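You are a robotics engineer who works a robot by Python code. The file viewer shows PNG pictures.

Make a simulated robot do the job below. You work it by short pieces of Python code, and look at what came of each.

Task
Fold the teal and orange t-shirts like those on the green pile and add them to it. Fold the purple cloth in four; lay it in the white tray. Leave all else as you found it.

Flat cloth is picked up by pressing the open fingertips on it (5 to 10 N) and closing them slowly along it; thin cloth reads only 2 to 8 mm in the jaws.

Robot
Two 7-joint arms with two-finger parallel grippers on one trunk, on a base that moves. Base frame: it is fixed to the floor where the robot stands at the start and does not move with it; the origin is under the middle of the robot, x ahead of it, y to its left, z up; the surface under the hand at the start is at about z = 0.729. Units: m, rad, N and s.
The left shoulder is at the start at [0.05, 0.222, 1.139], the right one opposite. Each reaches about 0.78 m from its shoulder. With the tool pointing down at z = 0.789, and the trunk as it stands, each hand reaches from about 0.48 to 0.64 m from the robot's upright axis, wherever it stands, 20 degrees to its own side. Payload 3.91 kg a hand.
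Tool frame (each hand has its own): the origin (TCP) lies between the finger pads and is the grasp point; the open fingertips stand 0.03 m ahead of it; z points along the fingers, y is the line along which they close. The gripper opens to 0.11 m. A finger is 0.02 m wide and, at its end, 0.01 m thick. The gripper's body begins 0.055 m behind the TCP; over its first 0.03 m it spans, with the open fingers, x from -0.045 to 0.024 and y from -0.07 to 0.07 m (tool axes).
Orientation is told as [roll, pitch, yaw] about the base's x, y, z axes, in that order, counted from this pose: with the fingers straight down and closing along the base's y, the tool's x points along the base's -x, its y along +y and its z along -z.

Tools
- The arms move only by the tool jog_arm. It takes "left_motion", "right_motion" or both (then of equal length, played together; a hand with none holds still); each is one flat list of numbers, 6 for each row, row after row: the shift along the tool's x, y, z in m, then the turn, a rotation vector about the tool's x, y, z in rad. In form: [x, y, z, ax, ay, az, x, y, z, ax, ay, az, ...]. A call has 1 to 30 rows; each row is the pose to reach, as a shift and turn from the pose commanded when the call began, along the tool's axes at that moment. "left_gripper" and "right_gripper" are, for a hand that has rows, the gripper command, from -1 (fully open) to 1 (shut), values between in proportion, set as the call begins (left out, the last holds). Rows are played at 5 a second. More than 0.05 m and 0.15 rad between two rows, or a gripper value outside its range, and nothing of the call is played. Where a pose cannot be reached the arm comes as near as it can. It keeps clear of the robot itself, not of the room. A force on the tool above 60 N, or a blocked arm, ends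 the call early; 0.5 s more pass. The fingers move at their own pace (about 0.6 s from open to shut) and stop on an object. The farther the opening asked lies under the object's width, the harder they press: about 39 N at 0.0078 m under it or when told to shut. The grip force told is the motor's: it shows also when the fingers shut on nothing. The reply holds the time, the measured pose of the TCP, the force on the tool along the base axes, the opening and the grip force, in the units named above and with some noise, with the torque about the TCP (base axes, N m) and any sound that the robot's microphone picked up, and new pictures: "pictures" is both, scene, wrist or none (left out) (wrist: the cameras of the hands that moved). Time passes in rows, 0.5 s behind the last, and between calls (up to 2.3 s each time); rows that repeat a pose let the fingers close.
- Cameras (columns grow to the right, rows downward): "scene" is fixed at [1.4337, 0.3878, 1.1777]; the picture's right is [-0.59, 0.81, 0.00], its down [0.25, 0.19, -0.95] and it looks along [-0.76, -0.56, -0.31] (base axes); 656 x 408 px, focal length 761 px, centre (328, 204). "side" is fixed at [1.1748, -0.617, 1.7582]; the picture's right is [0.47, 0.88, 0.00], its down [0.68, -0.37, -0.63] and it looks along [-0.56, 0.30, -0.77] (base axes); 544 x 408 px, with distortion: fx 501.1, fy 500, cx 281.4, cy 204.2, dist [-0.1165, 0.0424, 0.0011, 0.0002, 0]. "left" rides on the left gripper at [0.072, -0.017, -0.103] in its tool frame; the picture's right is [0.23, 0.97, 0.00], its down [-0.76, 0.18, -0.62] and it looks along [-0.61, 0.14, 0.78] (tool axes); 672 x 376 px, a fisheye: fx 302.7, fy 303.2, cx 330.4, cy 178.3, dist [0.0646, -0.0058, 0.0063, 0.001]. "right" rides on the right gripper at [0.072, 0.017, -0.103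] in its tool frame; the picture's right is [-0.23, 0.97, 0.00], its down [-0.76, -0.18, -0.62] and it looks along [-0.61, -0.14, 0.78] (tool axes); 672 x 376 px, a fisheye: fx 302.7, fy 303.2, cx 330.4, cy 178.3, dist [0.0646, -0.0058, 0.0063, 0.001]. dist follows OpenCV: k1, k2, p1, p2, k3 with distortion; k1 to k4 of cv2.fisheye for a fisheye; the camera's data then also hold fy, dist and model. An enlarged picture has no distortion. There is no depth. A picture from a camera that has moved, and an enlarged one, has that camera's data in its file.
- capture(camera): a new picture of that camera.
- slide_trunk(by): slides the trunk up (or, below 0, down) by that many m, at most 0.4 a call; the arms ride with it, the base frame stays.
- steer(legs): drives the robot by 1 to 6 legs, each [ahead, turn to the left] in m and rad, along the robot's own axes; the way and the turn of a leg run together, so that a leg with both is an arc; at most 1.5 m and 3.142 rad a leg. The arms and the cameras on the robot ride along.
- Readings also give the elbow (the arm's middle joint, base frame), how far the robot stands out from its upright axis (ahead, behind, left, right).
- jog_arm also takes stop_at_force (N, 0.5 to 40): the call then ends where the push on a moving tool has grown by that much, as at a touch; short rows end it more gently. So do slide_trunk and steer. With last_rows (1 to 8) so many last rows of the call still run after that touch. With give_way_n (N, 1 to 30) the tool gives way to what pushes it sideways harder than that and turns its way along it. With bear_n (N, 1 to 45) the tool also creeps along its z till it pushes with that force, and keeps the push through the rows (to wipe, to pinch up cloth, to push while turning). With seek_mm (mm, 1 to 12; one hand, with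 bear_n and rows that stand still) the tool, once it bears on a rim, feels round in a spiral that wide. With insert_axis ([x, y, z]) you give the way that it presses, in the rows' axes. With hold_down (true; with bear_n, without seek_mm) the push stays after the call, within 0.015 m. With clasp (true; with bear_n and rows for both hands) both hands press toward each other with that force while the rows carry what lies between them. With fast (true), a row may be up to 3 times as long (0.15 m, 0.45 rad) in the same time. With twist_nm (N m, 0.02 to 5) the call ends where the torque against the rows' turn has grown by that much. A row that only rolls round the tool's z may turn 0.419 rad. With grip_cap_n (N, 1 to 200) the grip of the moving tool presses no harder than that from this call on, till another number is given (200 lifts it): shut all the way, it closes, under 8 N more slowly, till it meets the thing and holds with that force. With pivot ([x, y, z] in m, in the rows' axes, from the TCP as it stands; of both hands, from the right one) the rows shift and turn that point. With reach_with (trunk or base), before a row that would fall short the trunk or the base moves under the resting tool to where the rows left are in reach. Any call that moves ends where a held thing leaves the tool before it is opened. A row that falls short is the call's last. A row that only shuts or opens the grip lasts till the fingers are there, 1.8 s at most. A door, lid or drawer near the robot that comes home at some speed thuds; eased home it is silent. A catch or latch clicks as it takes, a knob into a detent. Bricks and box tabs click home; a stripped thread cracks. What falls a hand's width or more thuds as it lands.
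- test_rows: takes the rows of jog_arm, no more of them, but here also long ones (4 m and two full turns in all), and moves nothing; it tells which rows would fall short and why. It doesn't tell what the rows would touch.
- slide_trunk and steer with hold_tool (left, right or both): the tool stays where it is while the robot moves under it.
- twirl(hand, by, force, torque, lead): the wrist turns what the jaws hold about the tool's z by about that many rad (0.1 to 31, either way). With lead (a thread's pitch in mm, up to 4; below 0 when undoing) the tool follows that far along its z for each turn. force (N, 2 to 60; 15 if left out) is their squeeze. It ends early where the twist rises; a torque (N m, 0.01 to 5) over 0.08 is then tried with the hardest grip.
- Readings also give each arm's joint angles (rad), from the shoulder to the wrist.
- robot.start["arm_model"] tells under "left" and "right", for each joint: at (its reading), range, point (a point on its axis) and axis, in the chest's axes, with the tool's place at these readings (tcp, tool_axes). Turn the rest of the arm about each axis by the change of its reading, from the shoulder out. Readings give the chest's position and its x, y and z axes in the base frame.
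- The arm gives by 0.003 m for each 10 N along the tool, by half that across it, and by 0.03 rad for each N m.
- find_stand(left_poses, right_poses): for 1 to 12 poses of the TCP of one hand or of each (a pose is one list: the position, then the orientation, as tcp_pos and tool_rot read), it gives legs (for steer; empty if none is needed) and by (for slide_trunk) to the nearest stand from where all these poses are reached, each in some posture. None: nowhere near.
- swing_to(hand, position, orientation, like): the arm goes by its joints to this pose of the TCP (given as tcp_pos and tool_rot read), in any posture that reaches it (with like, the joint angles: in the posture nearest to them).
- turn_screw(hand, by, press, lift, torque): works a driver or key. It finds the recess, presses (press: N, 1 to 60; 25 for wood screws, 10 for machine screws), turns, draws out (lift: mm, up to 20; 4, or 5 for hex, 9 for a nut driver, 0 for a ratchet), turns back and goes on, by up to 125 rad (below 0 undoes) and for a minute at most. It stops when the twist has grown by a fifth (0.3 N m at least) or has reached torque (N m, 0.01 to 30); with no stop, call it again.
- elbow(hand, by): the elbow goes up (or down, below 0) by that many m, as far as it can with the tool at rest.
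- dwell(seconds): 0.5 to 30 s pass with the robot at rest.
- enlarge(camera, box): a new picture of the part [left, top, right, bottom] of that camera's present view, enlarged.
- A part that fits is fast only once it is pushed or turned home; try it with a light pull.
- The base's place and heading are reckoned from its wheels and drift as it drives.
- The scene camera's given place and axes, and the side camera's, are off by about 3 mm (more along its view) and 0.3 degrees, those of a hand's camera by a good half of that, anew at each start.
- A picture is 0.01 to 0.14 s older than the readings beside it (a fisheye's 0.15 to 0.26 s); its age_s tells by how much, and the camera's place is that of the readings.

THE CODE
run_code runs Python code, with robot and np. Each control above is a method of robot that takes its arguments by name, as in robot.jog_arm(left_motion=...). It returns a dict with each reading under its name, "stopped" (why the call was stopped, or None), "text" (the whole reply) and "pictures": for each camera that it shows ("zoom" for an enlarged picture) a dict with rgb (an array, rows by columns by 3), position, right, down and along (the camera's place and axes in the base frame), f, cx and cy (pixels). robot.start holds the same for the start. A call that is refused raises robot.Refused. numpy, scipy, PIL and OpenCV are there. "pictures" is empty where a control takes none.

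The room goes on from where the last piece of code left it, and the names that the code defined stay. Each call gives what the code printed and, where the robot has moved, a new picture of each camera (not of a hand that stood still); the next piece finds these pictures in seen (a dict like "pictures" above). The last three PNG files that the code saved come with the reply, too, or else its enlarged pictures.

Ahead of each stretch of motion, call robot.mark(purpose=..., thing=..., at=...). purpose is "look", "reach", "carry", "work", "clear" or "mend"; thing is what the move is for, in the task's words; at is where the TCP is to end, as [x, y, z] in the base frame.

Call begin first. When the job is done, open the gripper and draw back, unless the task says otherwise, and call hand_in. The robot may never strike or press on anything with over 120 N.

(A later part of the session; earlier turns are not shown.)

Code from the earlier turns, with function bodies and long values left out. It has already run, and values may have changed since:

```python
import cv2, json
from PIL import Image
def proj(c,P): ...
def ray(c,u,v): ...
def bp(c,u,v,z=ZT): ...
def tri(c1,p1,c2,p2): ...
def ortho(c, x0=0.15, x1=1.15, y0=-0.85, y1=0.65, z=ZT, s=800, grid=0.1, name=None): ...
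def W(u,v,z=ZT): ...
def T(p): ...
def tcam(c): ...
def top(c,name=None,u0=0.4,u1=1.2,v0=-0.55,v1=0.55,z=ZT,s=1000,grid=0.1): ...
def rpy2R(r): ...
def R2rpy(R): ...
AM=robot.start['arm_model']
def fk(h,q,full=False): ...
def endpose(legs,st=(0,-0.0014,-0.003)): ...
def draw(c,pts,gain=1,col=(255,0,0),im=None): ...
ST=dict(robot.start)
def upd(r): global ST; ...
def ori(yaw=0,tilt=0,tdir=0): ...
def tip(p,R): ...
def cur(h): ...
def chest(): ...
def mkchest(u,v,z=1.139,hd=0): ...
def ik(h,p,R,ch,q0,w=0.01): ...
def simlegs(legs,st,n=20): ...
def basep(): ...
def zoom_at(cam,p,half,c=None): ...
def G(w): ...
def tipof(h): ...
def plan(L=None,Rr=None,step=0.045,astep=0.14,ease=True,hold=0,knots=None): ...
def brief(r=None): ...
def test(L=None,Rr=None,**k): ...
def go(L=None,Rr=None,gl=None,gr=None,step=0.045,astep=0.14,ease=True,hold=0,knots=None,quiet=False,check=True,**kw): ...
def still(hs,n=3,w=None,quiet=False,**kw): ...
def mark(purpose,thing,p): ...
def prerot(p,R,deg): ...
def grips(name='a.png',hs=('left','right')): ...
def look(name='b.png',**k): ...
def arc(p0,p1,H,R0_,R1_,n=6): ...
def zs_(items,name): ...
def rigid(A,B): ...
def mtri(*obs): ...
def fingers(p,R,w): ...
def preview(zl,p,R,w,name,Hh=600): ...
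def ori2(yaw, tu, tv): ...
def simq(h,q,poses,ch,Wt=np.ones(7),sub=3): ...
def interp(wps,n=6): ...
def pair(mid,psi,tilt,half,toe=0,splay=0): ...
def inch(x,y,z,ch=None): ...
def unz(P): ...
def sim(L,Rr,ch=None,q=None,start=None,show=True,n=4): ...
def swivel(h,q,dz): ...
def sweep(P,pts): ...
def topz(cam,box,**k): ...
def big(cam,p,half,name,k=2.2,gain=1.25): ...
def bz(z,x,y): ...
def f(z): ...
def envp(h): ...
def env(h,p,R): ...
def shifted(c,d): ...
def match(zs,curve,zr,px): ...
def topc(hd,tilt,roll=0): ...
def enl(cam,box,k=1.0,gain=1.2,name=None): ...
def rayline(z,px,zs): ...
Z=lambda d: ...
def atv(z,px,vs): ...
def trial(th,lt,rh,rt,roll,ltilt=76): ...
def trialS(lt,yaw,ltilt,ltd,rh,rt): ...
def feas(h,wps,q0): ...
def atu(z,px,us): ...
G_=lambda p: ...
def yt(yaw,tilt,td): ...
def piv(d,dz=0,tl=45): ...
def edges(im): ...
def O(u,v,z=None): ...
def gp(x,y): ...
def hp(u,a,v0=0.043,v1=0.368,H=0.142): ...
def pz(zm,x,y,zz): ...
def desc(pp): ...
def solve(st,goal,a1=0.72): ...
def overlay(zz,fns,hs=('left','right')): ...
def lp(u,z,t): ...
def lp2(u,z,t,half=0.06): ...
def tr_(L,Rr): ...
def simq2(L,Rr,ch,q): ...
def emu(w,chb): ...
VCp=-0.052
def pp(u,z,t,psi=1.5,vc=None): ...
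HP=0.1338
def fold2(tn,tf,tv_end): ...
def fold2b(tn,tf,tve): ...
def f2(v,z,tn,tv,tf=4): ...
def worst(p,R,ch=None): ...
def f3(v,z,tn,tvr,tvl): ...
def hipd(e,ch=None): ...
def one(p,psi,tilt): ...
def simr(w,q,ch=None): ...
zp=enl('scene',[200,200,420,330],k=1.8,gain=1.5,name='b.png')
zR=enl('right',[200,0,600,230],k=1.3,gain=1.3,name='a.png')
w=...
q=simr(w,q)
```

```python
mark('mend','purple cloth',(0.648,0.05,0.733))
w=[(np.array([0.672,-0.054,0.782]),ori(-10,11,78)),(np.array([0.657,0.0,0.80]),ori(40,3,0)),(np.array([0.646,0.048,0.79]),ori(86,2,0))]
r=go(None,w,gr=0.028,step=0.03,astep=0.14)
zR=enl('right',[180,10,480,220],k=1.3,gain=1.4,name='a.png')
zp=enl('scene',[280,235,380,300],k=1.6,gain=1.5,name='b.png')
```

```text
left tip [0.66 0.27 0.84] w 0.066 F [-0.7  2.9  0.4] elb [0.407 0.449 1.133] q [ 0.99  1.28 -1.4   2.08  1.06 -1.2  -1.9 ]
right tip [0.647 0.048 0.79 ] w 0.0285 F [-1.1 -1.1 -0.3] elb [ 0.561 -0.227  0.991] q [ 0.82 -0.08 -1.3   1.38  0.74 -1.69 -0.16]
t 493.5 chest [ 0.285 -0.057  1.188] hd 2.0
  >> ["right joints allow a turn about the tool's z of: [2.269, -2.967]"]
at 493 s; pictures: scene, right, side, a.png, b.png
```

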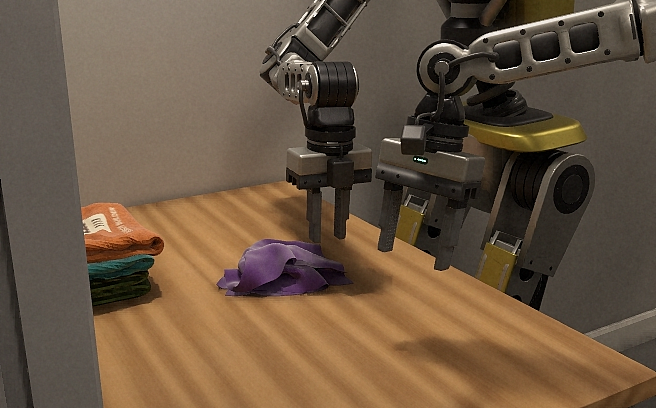

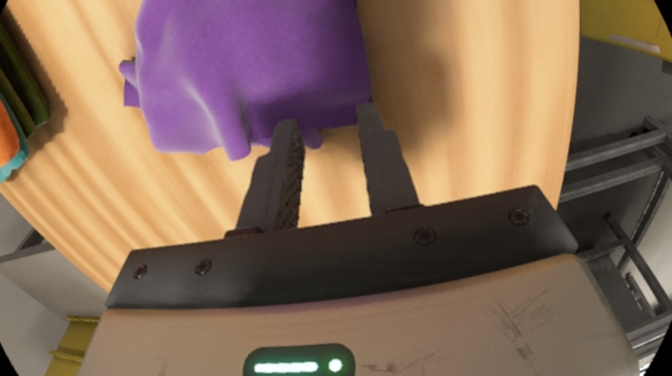

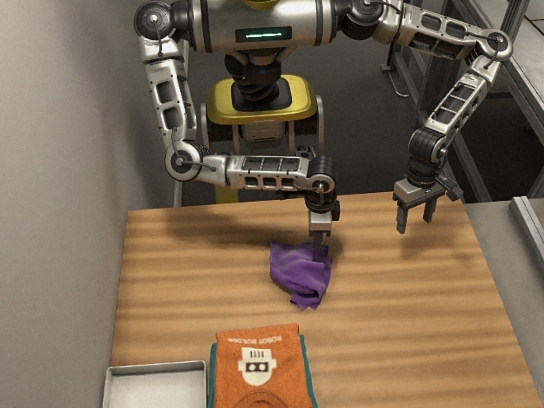

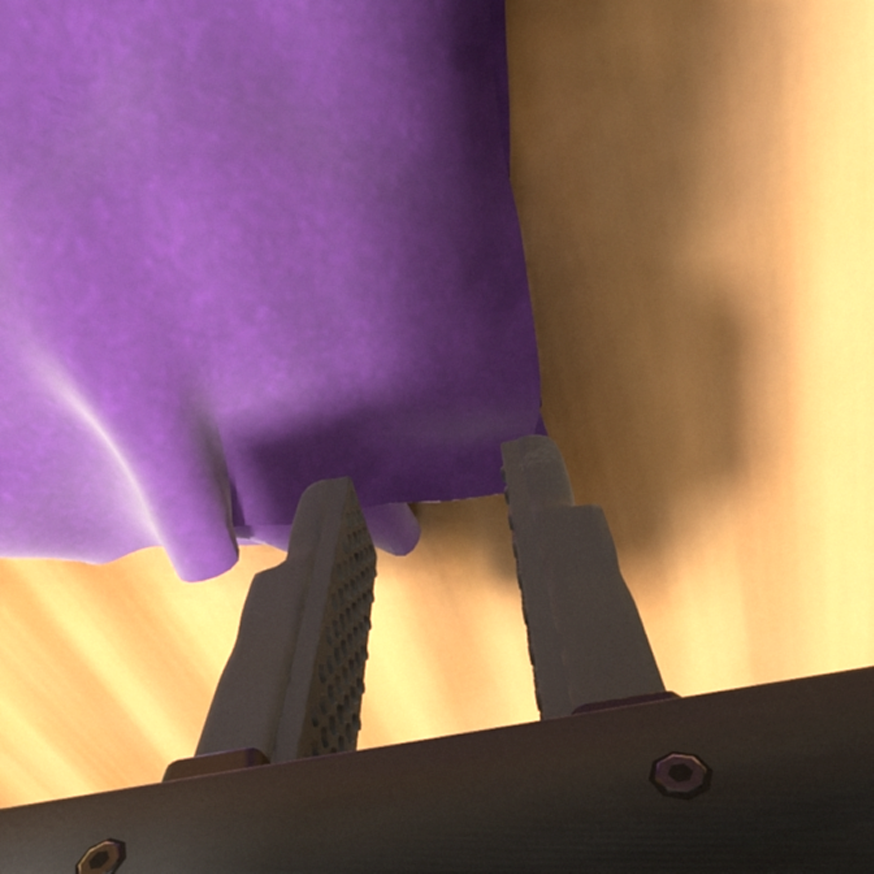

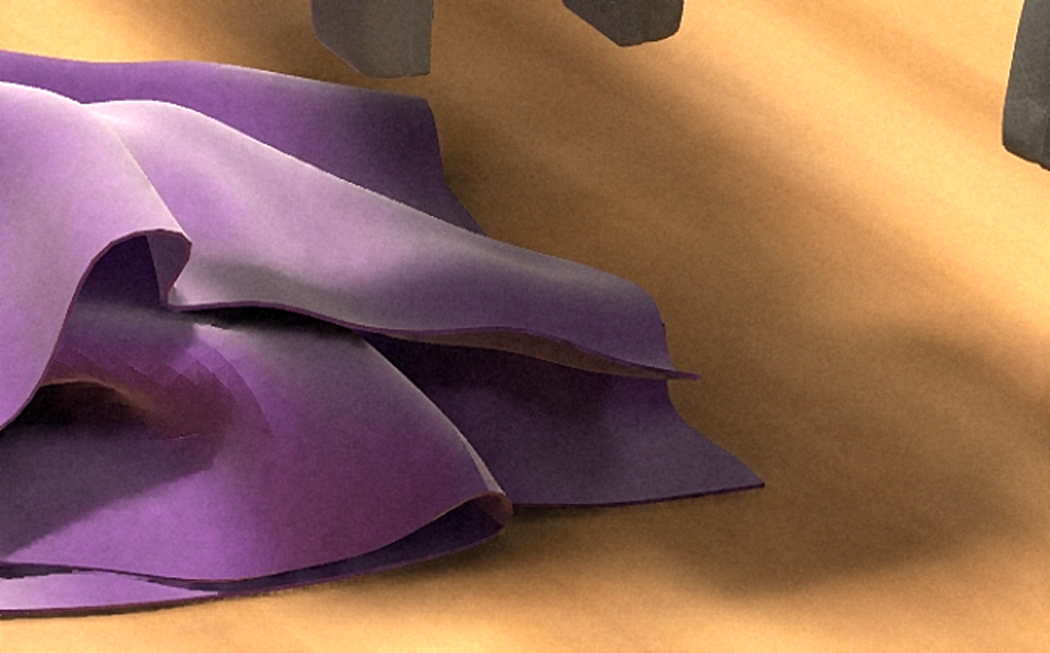

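```python
print(HP,VCp)
brief()
look('b.png',u0=0.45,u1=1.15,v0=-0.47,v1=0.3,s=1300)
zR=enl('right',[150,0,550,376],k=1.3,gain=1.3,name='a.png')
zs=enl('scene',[150,130,560,408],k=1.5,name='c.png')
```

```text
0.1338 -0.052
left tip [0.66 0.27 0.84] w 0.066 F [-0.7  2.9  0.4] elb [0.407 0.449 1.133] q [ 0.99  1.28 -1.4   2.08  1.06 -1.2  -1.9 ]
right tip [0.647 0.048 0.79 ] w 0.0285 F [-1.1 -1.1 -0.3] elb [ 0.561 -0.227  0.991] q [ 0.82 -0.08 -1.3   1.38  0.74 -1.69 -0.16]
t 493.5 chest [ 0.285 -0.057  1.188] hd 2.0
at 493 s; pictures: b.png, a.png, c.png
```

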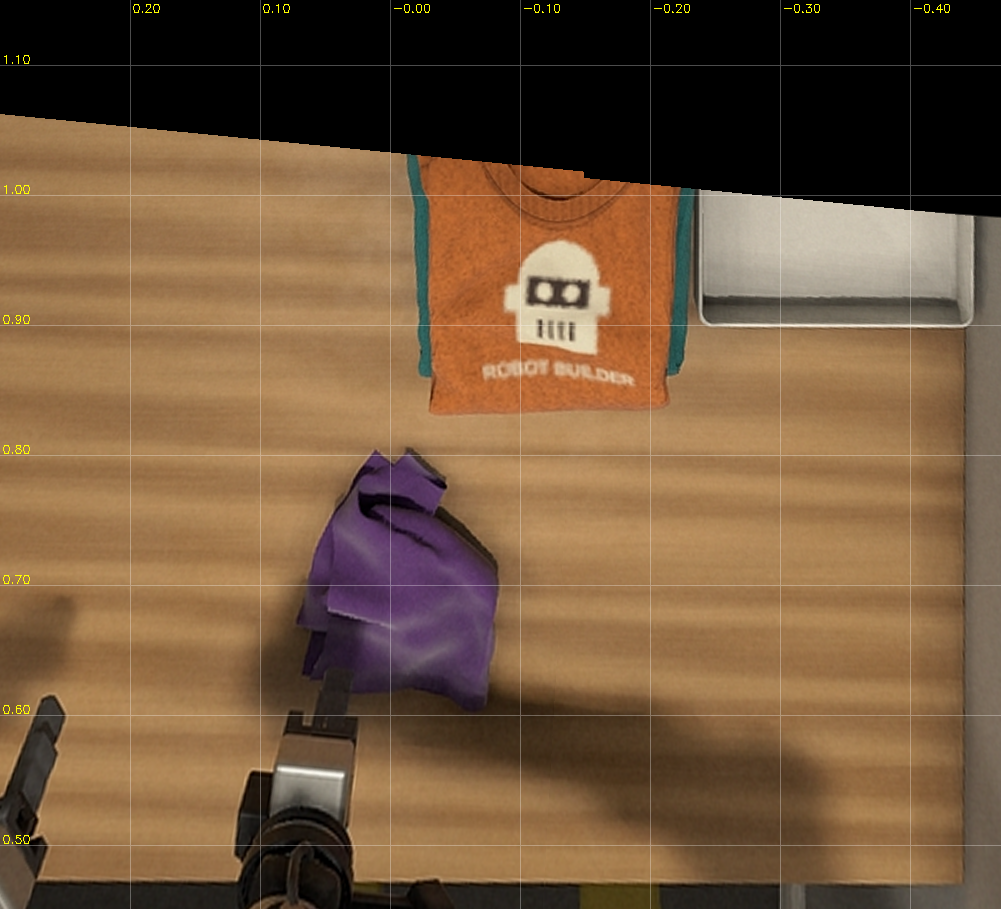

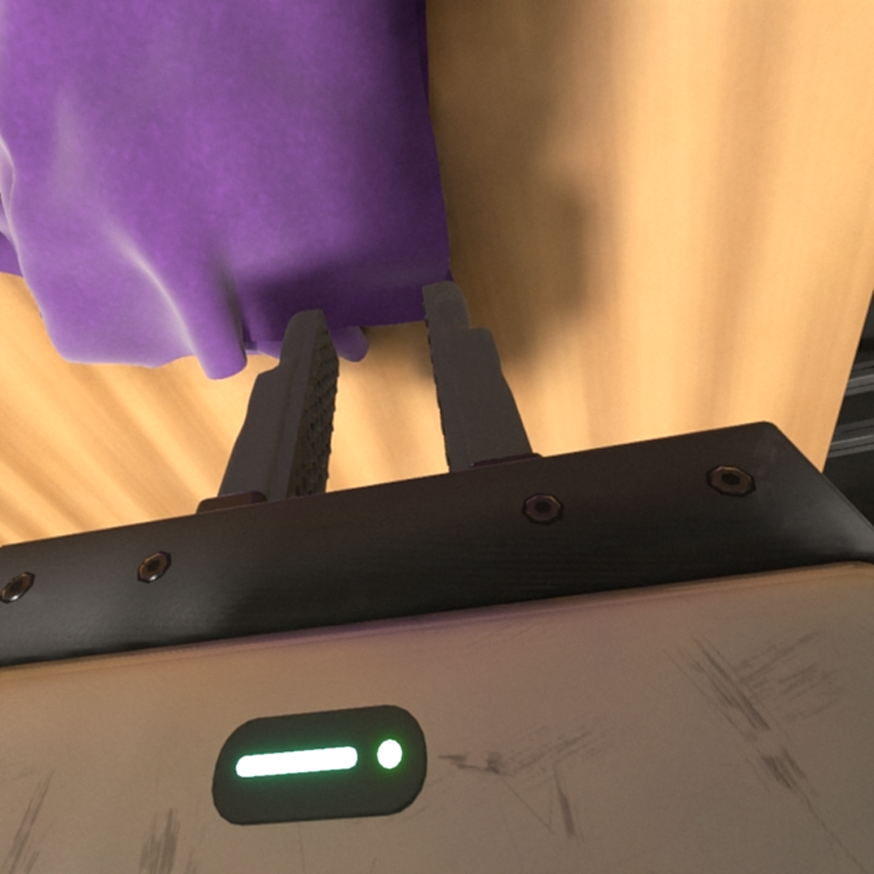

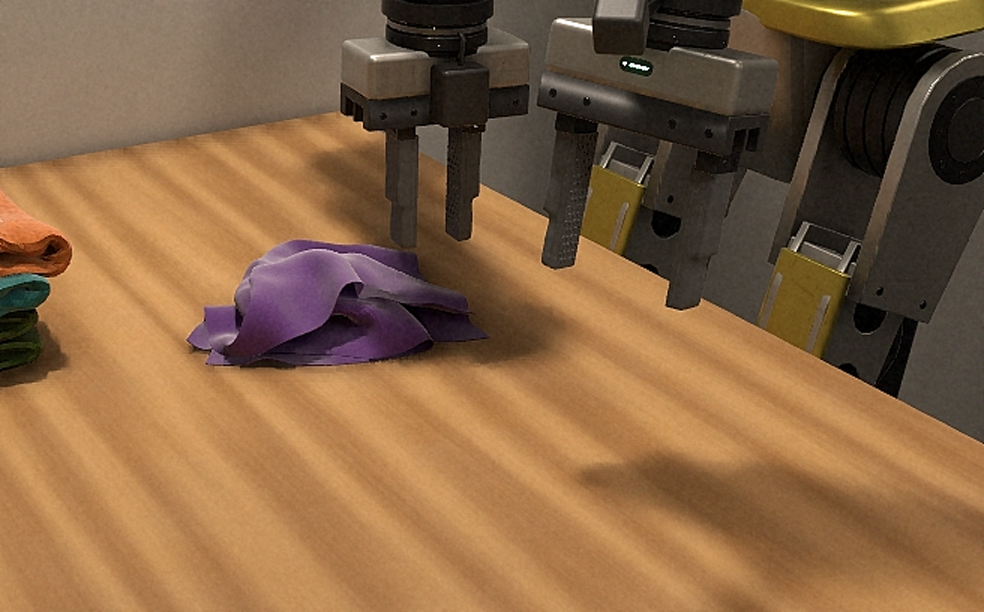

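```python
def ov2(zz,p,R,w,zs=(0.745,0.732),cols=((0,255,0),(255,255,0))):
    im=zz['im'].copy()
    for z_,col in zip(zs,cols):
        for f_ in fingers((p[0],p[1],z_),R,w):
            px=np.array([proj(zz,W(*q)) for q in f_]).reshape(4,-1)[:,:2]; px=(px+0.5)*zz['k']-0.5
            cv2.polylines(im,[px.astype(np.int32)],True,col,1)
    return im
zR=enl('right',[220,40,420,200],k=1.4,gain=1.5)
Image.fromarray(ov2(zR,(0.648,0.05),ori(86,2,0),0.0285)).save('a.png')
zs=enl('scene',[330,270,490,390],k=1.5,gain=1.8)
Image.fromarray(ov2(zs,(0.648,0.05),ori(86,2,0),0.0285)).save('c.png')
c=robot.capture(camera='side')['pictures']['side']
px=proj(c,W(0.66,0.03,0.735)); print(px)
x,y=np.ravel(px)[:2]
zp=enl('side',[int(x-45),int(y-35),int(x+45),int(y+35)],k=1.6,gain=1.6)
Image.fromarray(ov2(zp,(0.648,0.05),ori(86,2,0),0.0285)).save('b.png')
```

```text
[314.365 255.618]
at 493 s; pictures: a.png, c.png, b.png
```

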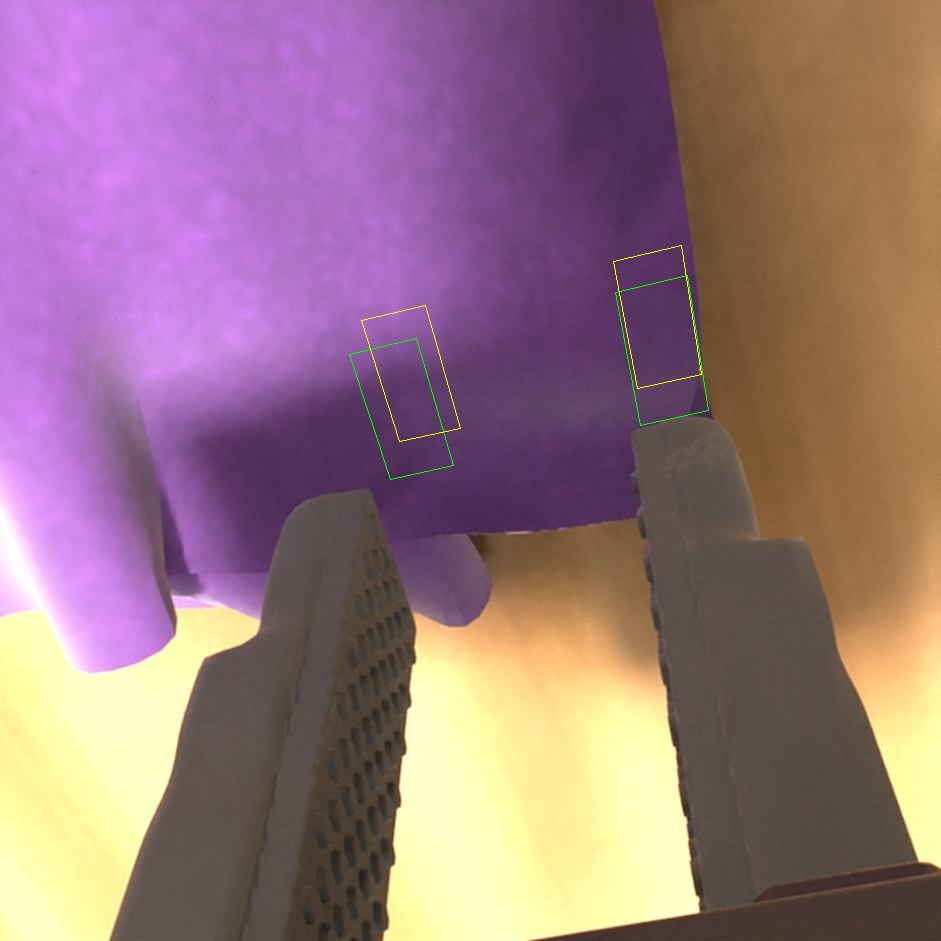

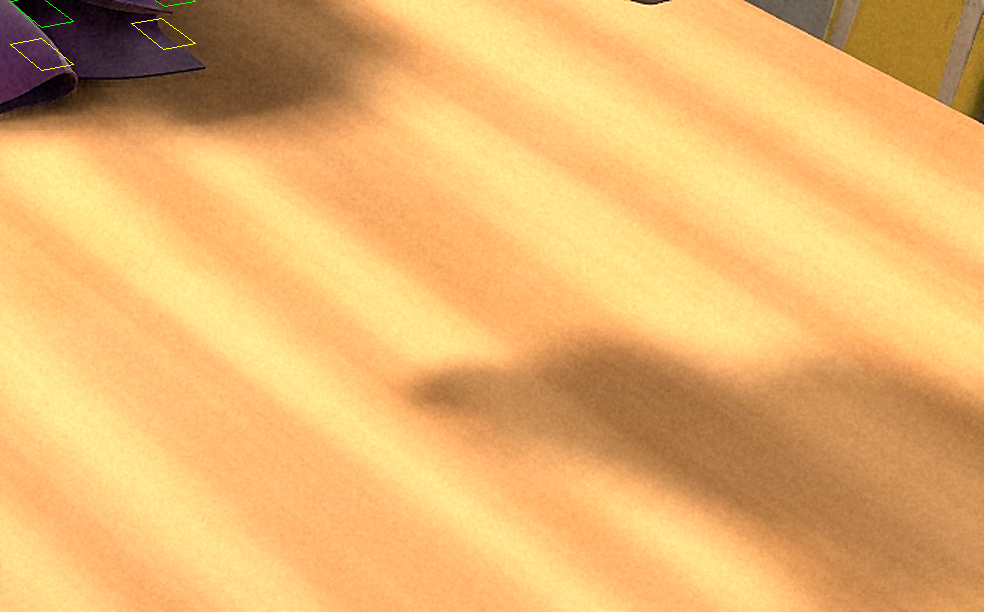

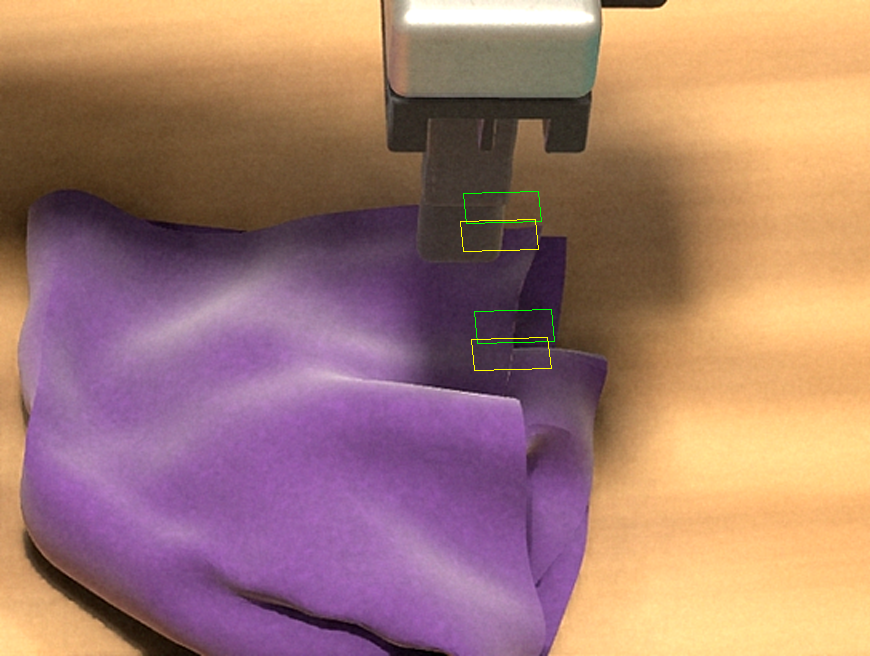

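```python
mark('mend','purple cloth',(0.656,0.053,0.731))
RA=ori(86,2,0)
go(None,[((0.644,0.053,0.737),RA)],step=0.02,quiet=True)
r=still(['right'],n=4,bear_n=8)
zR=enl('right',[220,40,420,200],k=1.2,gain=1.5,name='a.png')
zs=enl('scene',[280,200,440,320],k=1.3,gain=1.6,name='c.png')
```

```text
left tip [0.66 0.27 0.84] w 0.066 F [-0.4  2.6 -0.1] elb [0.407 0.449 1.133] q [ 0.99  1.28 -1.4   2.08  1.06 -1.19 -1.9 ]
right tip [0.643 0.053 0.732] w 0.0285 F [-1.1 -3.4 10.5] elb [ 0.547 -0.22   0.979] q [ 0.77 -0.11 -1.38  1.23  0.7  -1.52 -0.2 ]
t 495.7 chest [ 0.285 -0.058  1.188] hd 2.0
  >> ["right joints allow a turn about the tool's z of: [1.92, -2.967]"]
at 496 s; pictures: scene, right, side, a.png, c.png
```

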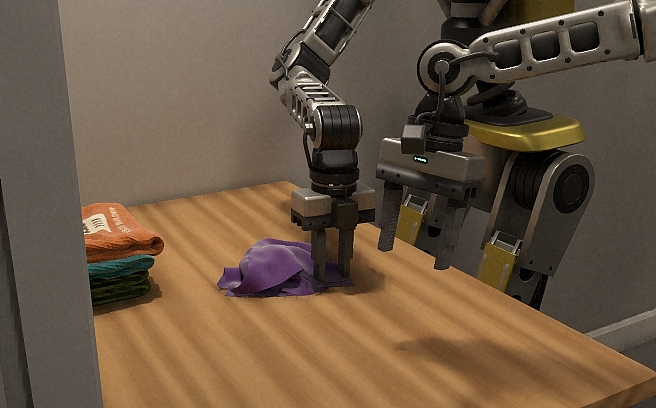

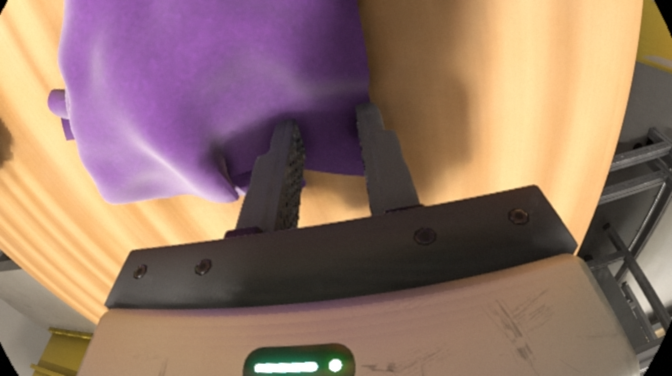

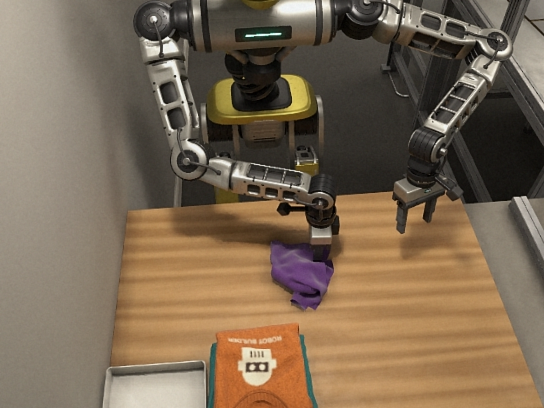

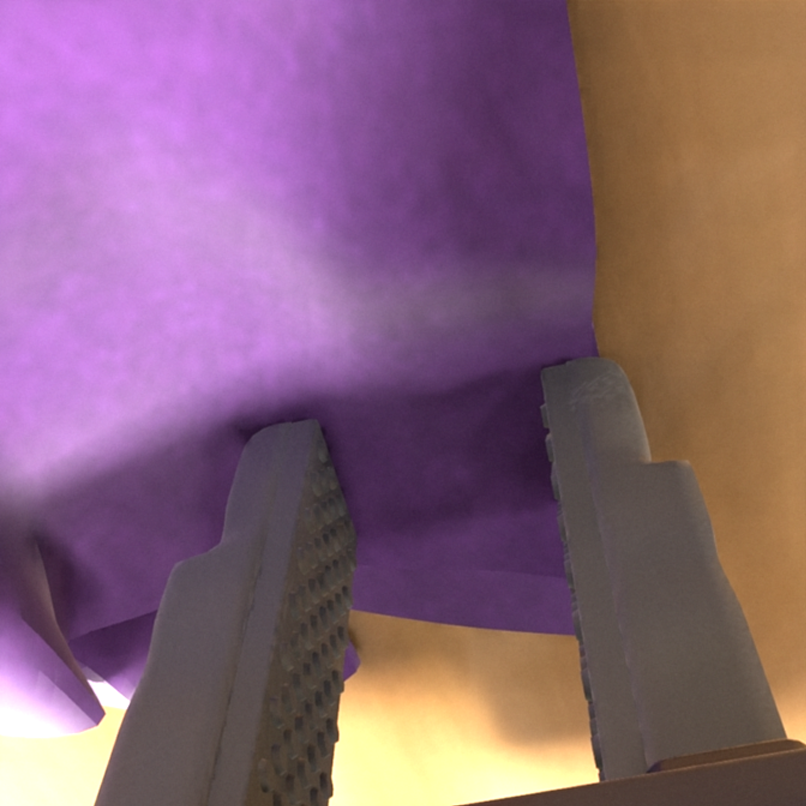

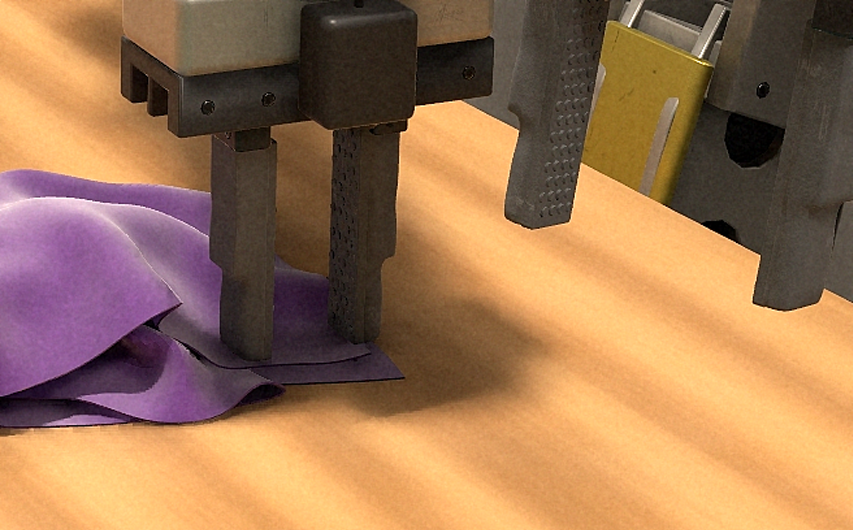

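```python
p=tipof('right')
go(None,[(p+np.array([0.010,-0.0007,0]),RA)],gr=0.0,step=0.0045,ease=False,hold=2,bear_n=8,grip_cap_n=35)
zR=enl('right',[220,40,420,200],k=1.2,gain=1.5,name='a.png')
zs=enl('scene',[280,200,440,320],k=1.3,gain=1.6,name='c.png')
w=[((0.65,0.04,0.78),ori(80)),((0.655,-0.02,0.83),ori(20,8,0)),((0.65,-0.10,0.83),ori(-40,15,0)),((0.645,-0.135,0.81),ori(-90,20,0))]
simr(w,ST['right_joint angles']); print(AM['right']['range'])
```

```text
left tip [0.66 0.27 0.84] w 0.066 F [-0.4  2.6 -0.1] elb [0.407 0.449 1.133] q [ 0.99  1.28 -1.4   2.08  1.06 -1.2  -1.9 ]
right tip [0.652 0.054 0.731] w 0.0 F [-3.4 -1.1  7.3] elb [ 0.55  -0.219  0.981] q [ 0.78 -0.11 -1.36  1.19  0.71 -1.5  -0.23]
t 496.9 chest [ 0.285 -0.057  1.188] hd 2.0
  >> ["right joints allow a turn about the tool's z of: [2.094, -2.967]"]
[0.65 0.04 0.78] q [ 0.81 -0.06 -1.29  1.36  0.76 -1.66 -0.1 ] elb [ 0.559 -0.234  0.988] hip 0.326 worst -0.242 err 0.000
[ 0.655 -0.02   0.83 ] q [ 0.64  0.07 -1.06  1.75  0.5  -1.91  0.86] elb [ 0.528 -0.276  0.955] hip 0.327 worst -0.308 err 0.000
[ 0.65 -0.1   0.83] q [ 0.32  0.19 -0.81  2.04  0.18 -1.95  1.61] elb [ 0.45  -0.315  0.912] hip 0.306 worst -0.389 err 0.000
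[ 0.645 -0.135  0.81 ] q [ 0.04  0.12 -0.6   2.13 -0.09 -1.81  2.19] elb [ 0.37  -0.302  0.892] hip 0.259 worst -0.423 err 0.000
[[-1.15192, 2.96706], [-0.40143, 2.56563], [-2.56563, 2.56563], [0.03491, 2.51327], [-2.86234, 2.86234], [-2.00713, 2.00713], [-3.00197, 3.00197]]
at 497 s; pictures: scene, right, side, a.png, c.png
```

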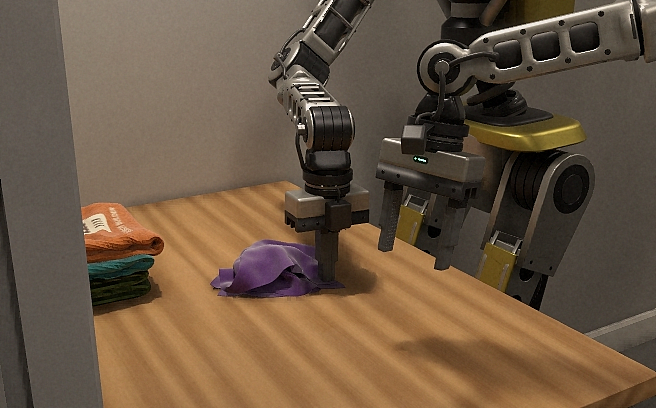

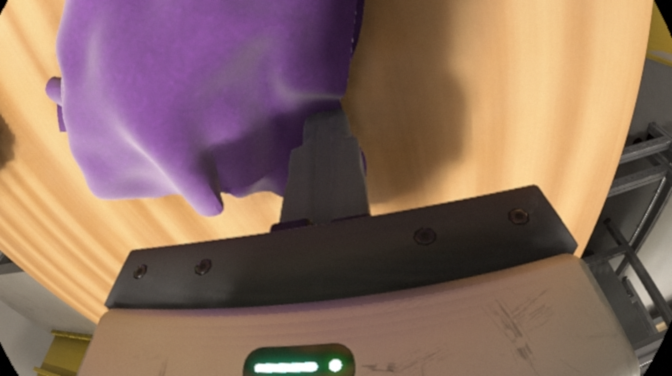

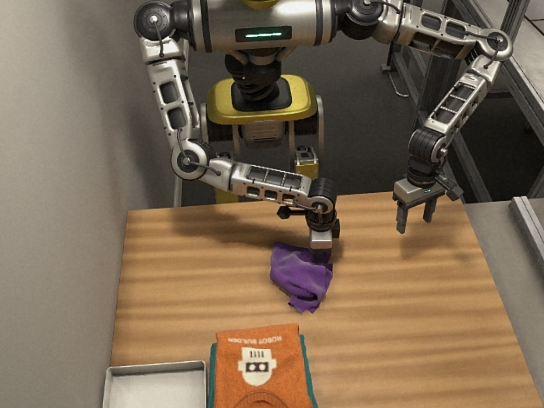

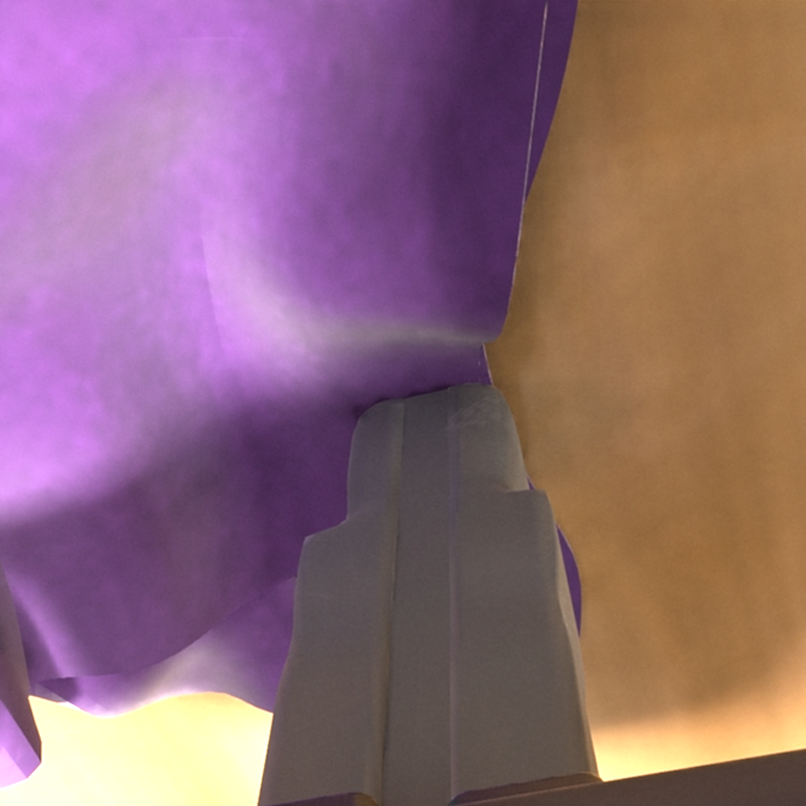

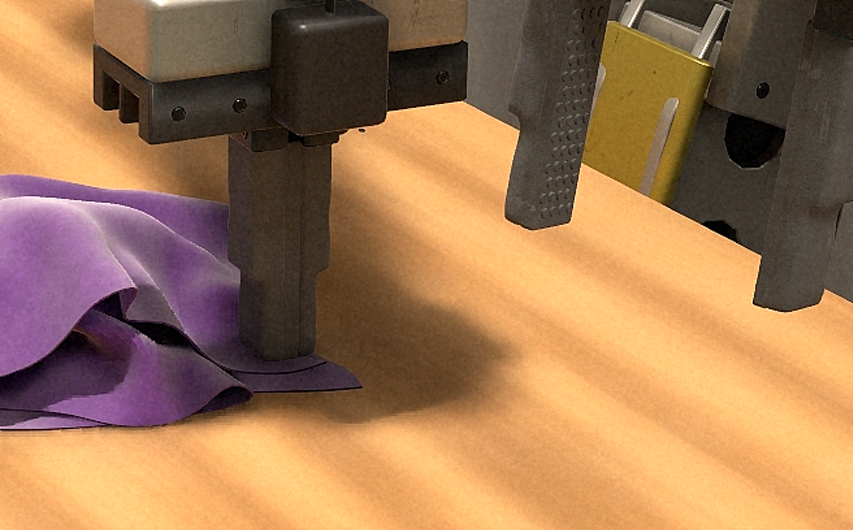

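```python
RA=ori(86,0,0)
go(None,[((0.655,0.054,0.741),ori(86,1,0)),((0.660,0.052,0.748),RA)],gr=0.028,step=0.02,ease=False,hold=1)
zR=enl('right',[220,40,420,200],k=1.3,gain=1.5)
Image.fromarray(ov2(zR,(0.660,0.052),RA,0.028,zs=(0.738,0.731))).save('a.png')
zs=enl('scene',[280,220,400,310],k=1.3,gain=1.6,name='c.png')
zp=enl('side',[269,225,359,295],k=1.6,gain=1.6,name='b.png')
```

```text
left tip [0.66 0.27 0.84] w 0.066 F [ 0.   3.  -0.3] elb [0.407 0.449 1.133] q [ 0.99  1.28 -1.4   2.08  1.06 -1.2  -1.9 ]
right tip [0.661 0.05  0.744] w 0.0279 F [-0.9 -0.3 -1.6] elb [ 0.556 -0.216  0.988] q [ 0.81 -0.12 -1.34  1.18  0.74 -1.54 -0.25]
t 497.6 chest [ 0.285 -0.057  1.188] hd 2.0
  >> ["right joints allow a turn about the tool's z of: [2.443, -2.967]"]
at 498 s; pictures: scene, right, side, a.png, c.png, b.png
```

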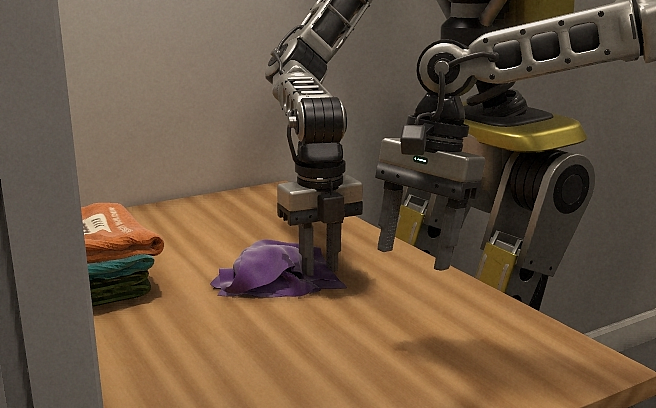

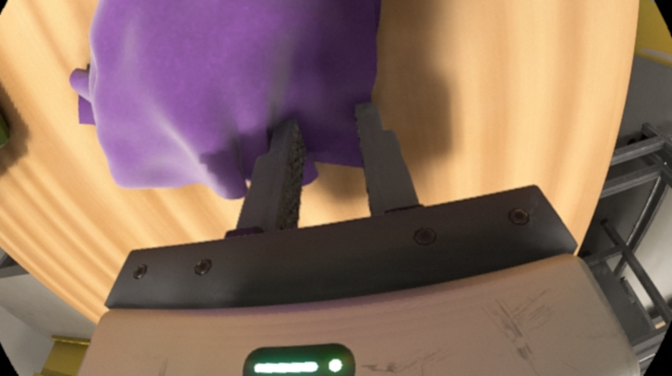

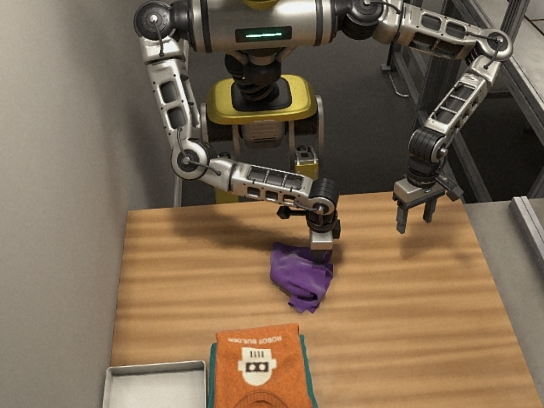

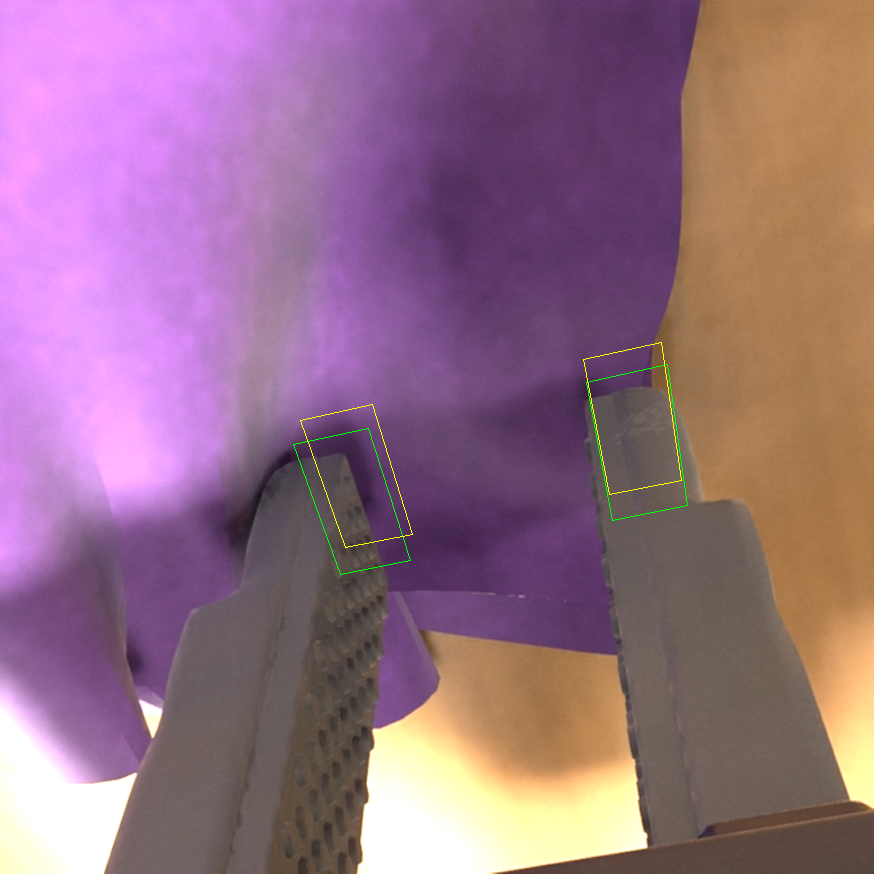

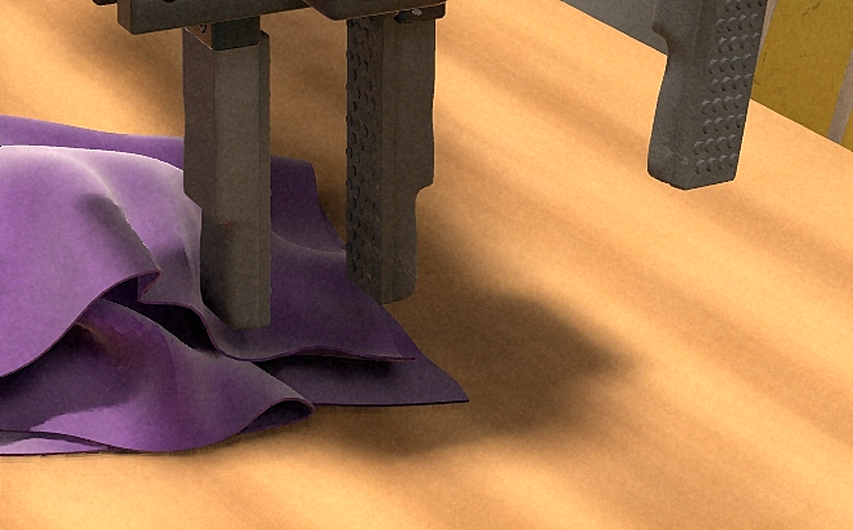

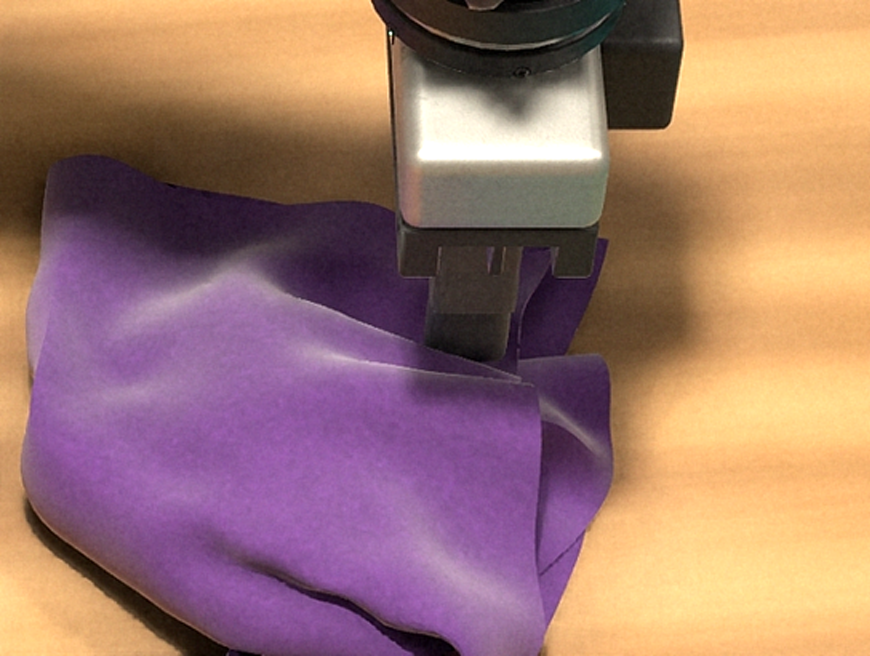

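```python
go(None,[((0.6555,0.048,0.735),RA)],gr=0.025,step=0.01,ease=False,quiet=True)
r=still(['right'],n=3,bear_n=8)
print(cur('right')[1].round(3))
zR=enl('right',[220,40,420,200],k=1.2,gain=1.5,name='a.png')
zs=enl('scene',[280,220,400,310],k=1.3,gain=1.6,name='c.png')
```

```text
left tip [0.66 0.27 0.84] w 0.066 F [-0.1  2.6 -0.4] elb [0.407 0.449 1.134] q [ 0.99  1.28 -1.4   2.08  1.06 -1.19 -1.9 ]
right tip [0.656 0.048 0.731] w 0.0251 F [-1.9 -3.6 11.1] elb [ 0.551 -0.218  0.983] q [ 0.78 -0.11 -1.34  1.17  0.73 -1.51 -0.26]
t 499.2 chest [ 0.284 -0.058  1.188] hd 2.0
  >> ["right joints allow a turn about the tool's z of: [2.269, -2.967]"]
[[-0.07  -0.998  0.003]
 [-0.998  0.07  -0.004]
 [ 0.004 -0.003 -1.   ]]
at 499 s; pictures: scene, right, side, a.png, c.png
```

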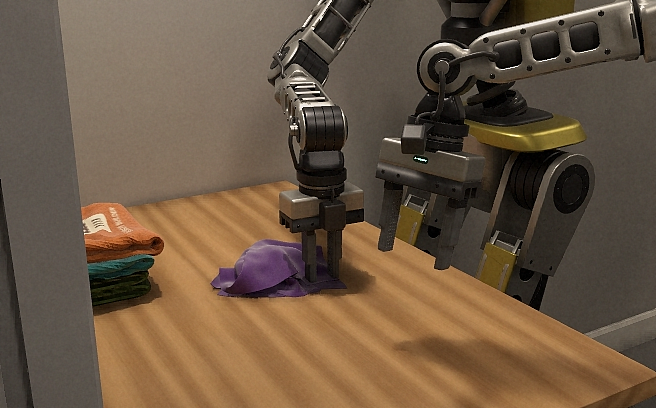

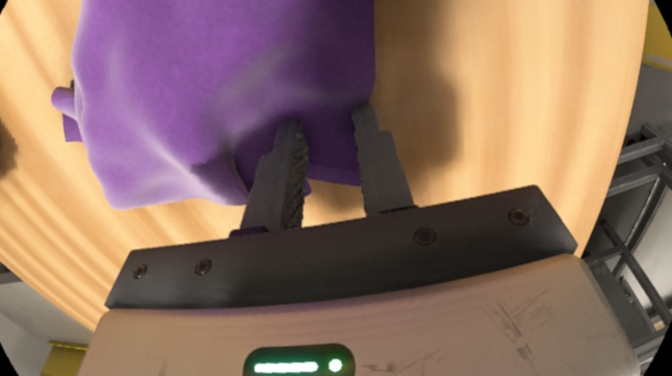

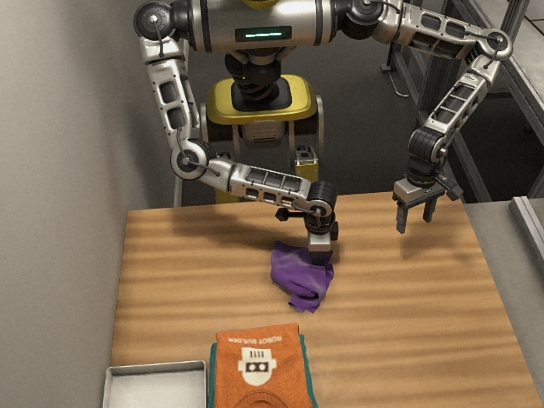

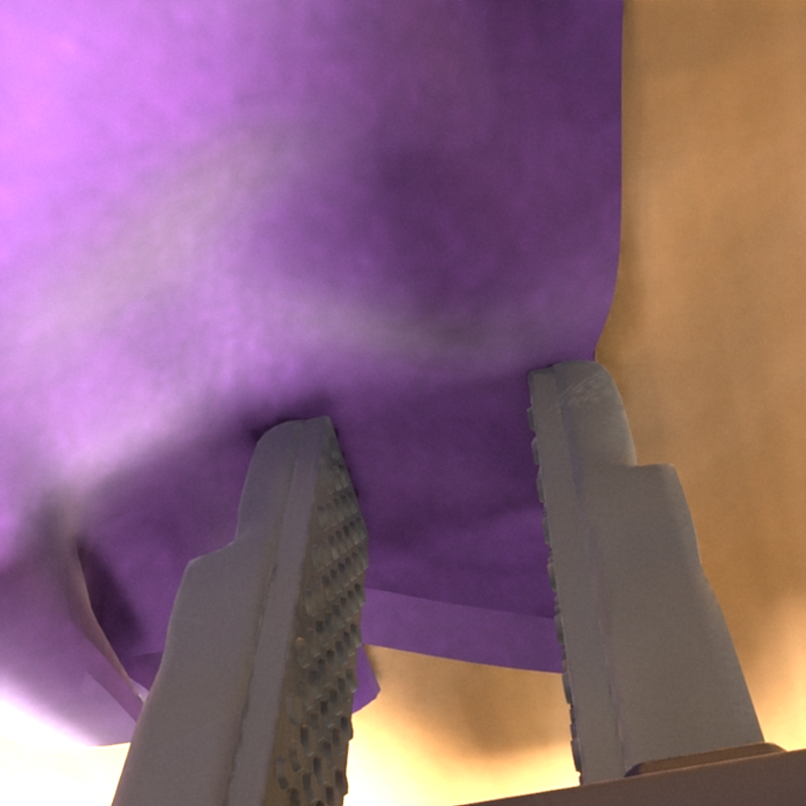

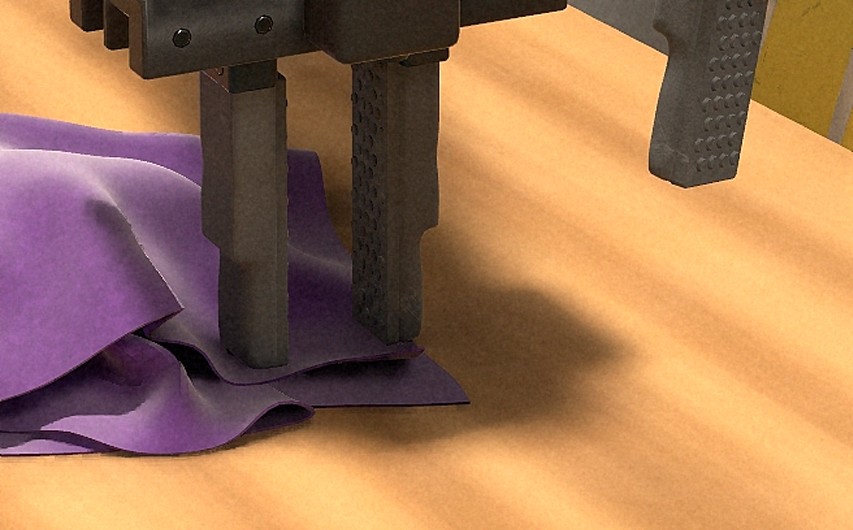

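```python
p=tipof('right')
go(None,[(p+np.array([0.005,-0.0003,0]),RA)],gr=0.0,step=0.002,ease=False,hold=2,bear_n=8,grip_cap_n=35)
zR=enl('right',[220,40,420,200],k=1.2,gain=1.5,name='a.png')
zs=enl('scene',[280,220,400,310],k=1.3,gain=1.6,name='c.png')
```

```text
left tip [0.66 0.27 0.84] w 0.066 F [-0.2  3.1 -0.4] elb [0.407 0.449 1.133] q [ 0.99  1.28 -1.4   2.08  1.06 -1.2  -1.9 ]
right tip [0.66  0.049 0.731] w 0.0 F [-2.1 -0.7  6.7] elb [ 0.552 -0.219  0.984] q [ 0.79 -0.11 -1.33  1.16  0.74 -1.5  -0.27]
t 500.4 chest [ 0.285 -0.057  1.188] hd 2.0
  >> ["right joints allow a turn about the tool's z of: [2.443, -2.967]"]
at 500 s; pictures: scene, right, side, a.png, c.png
```

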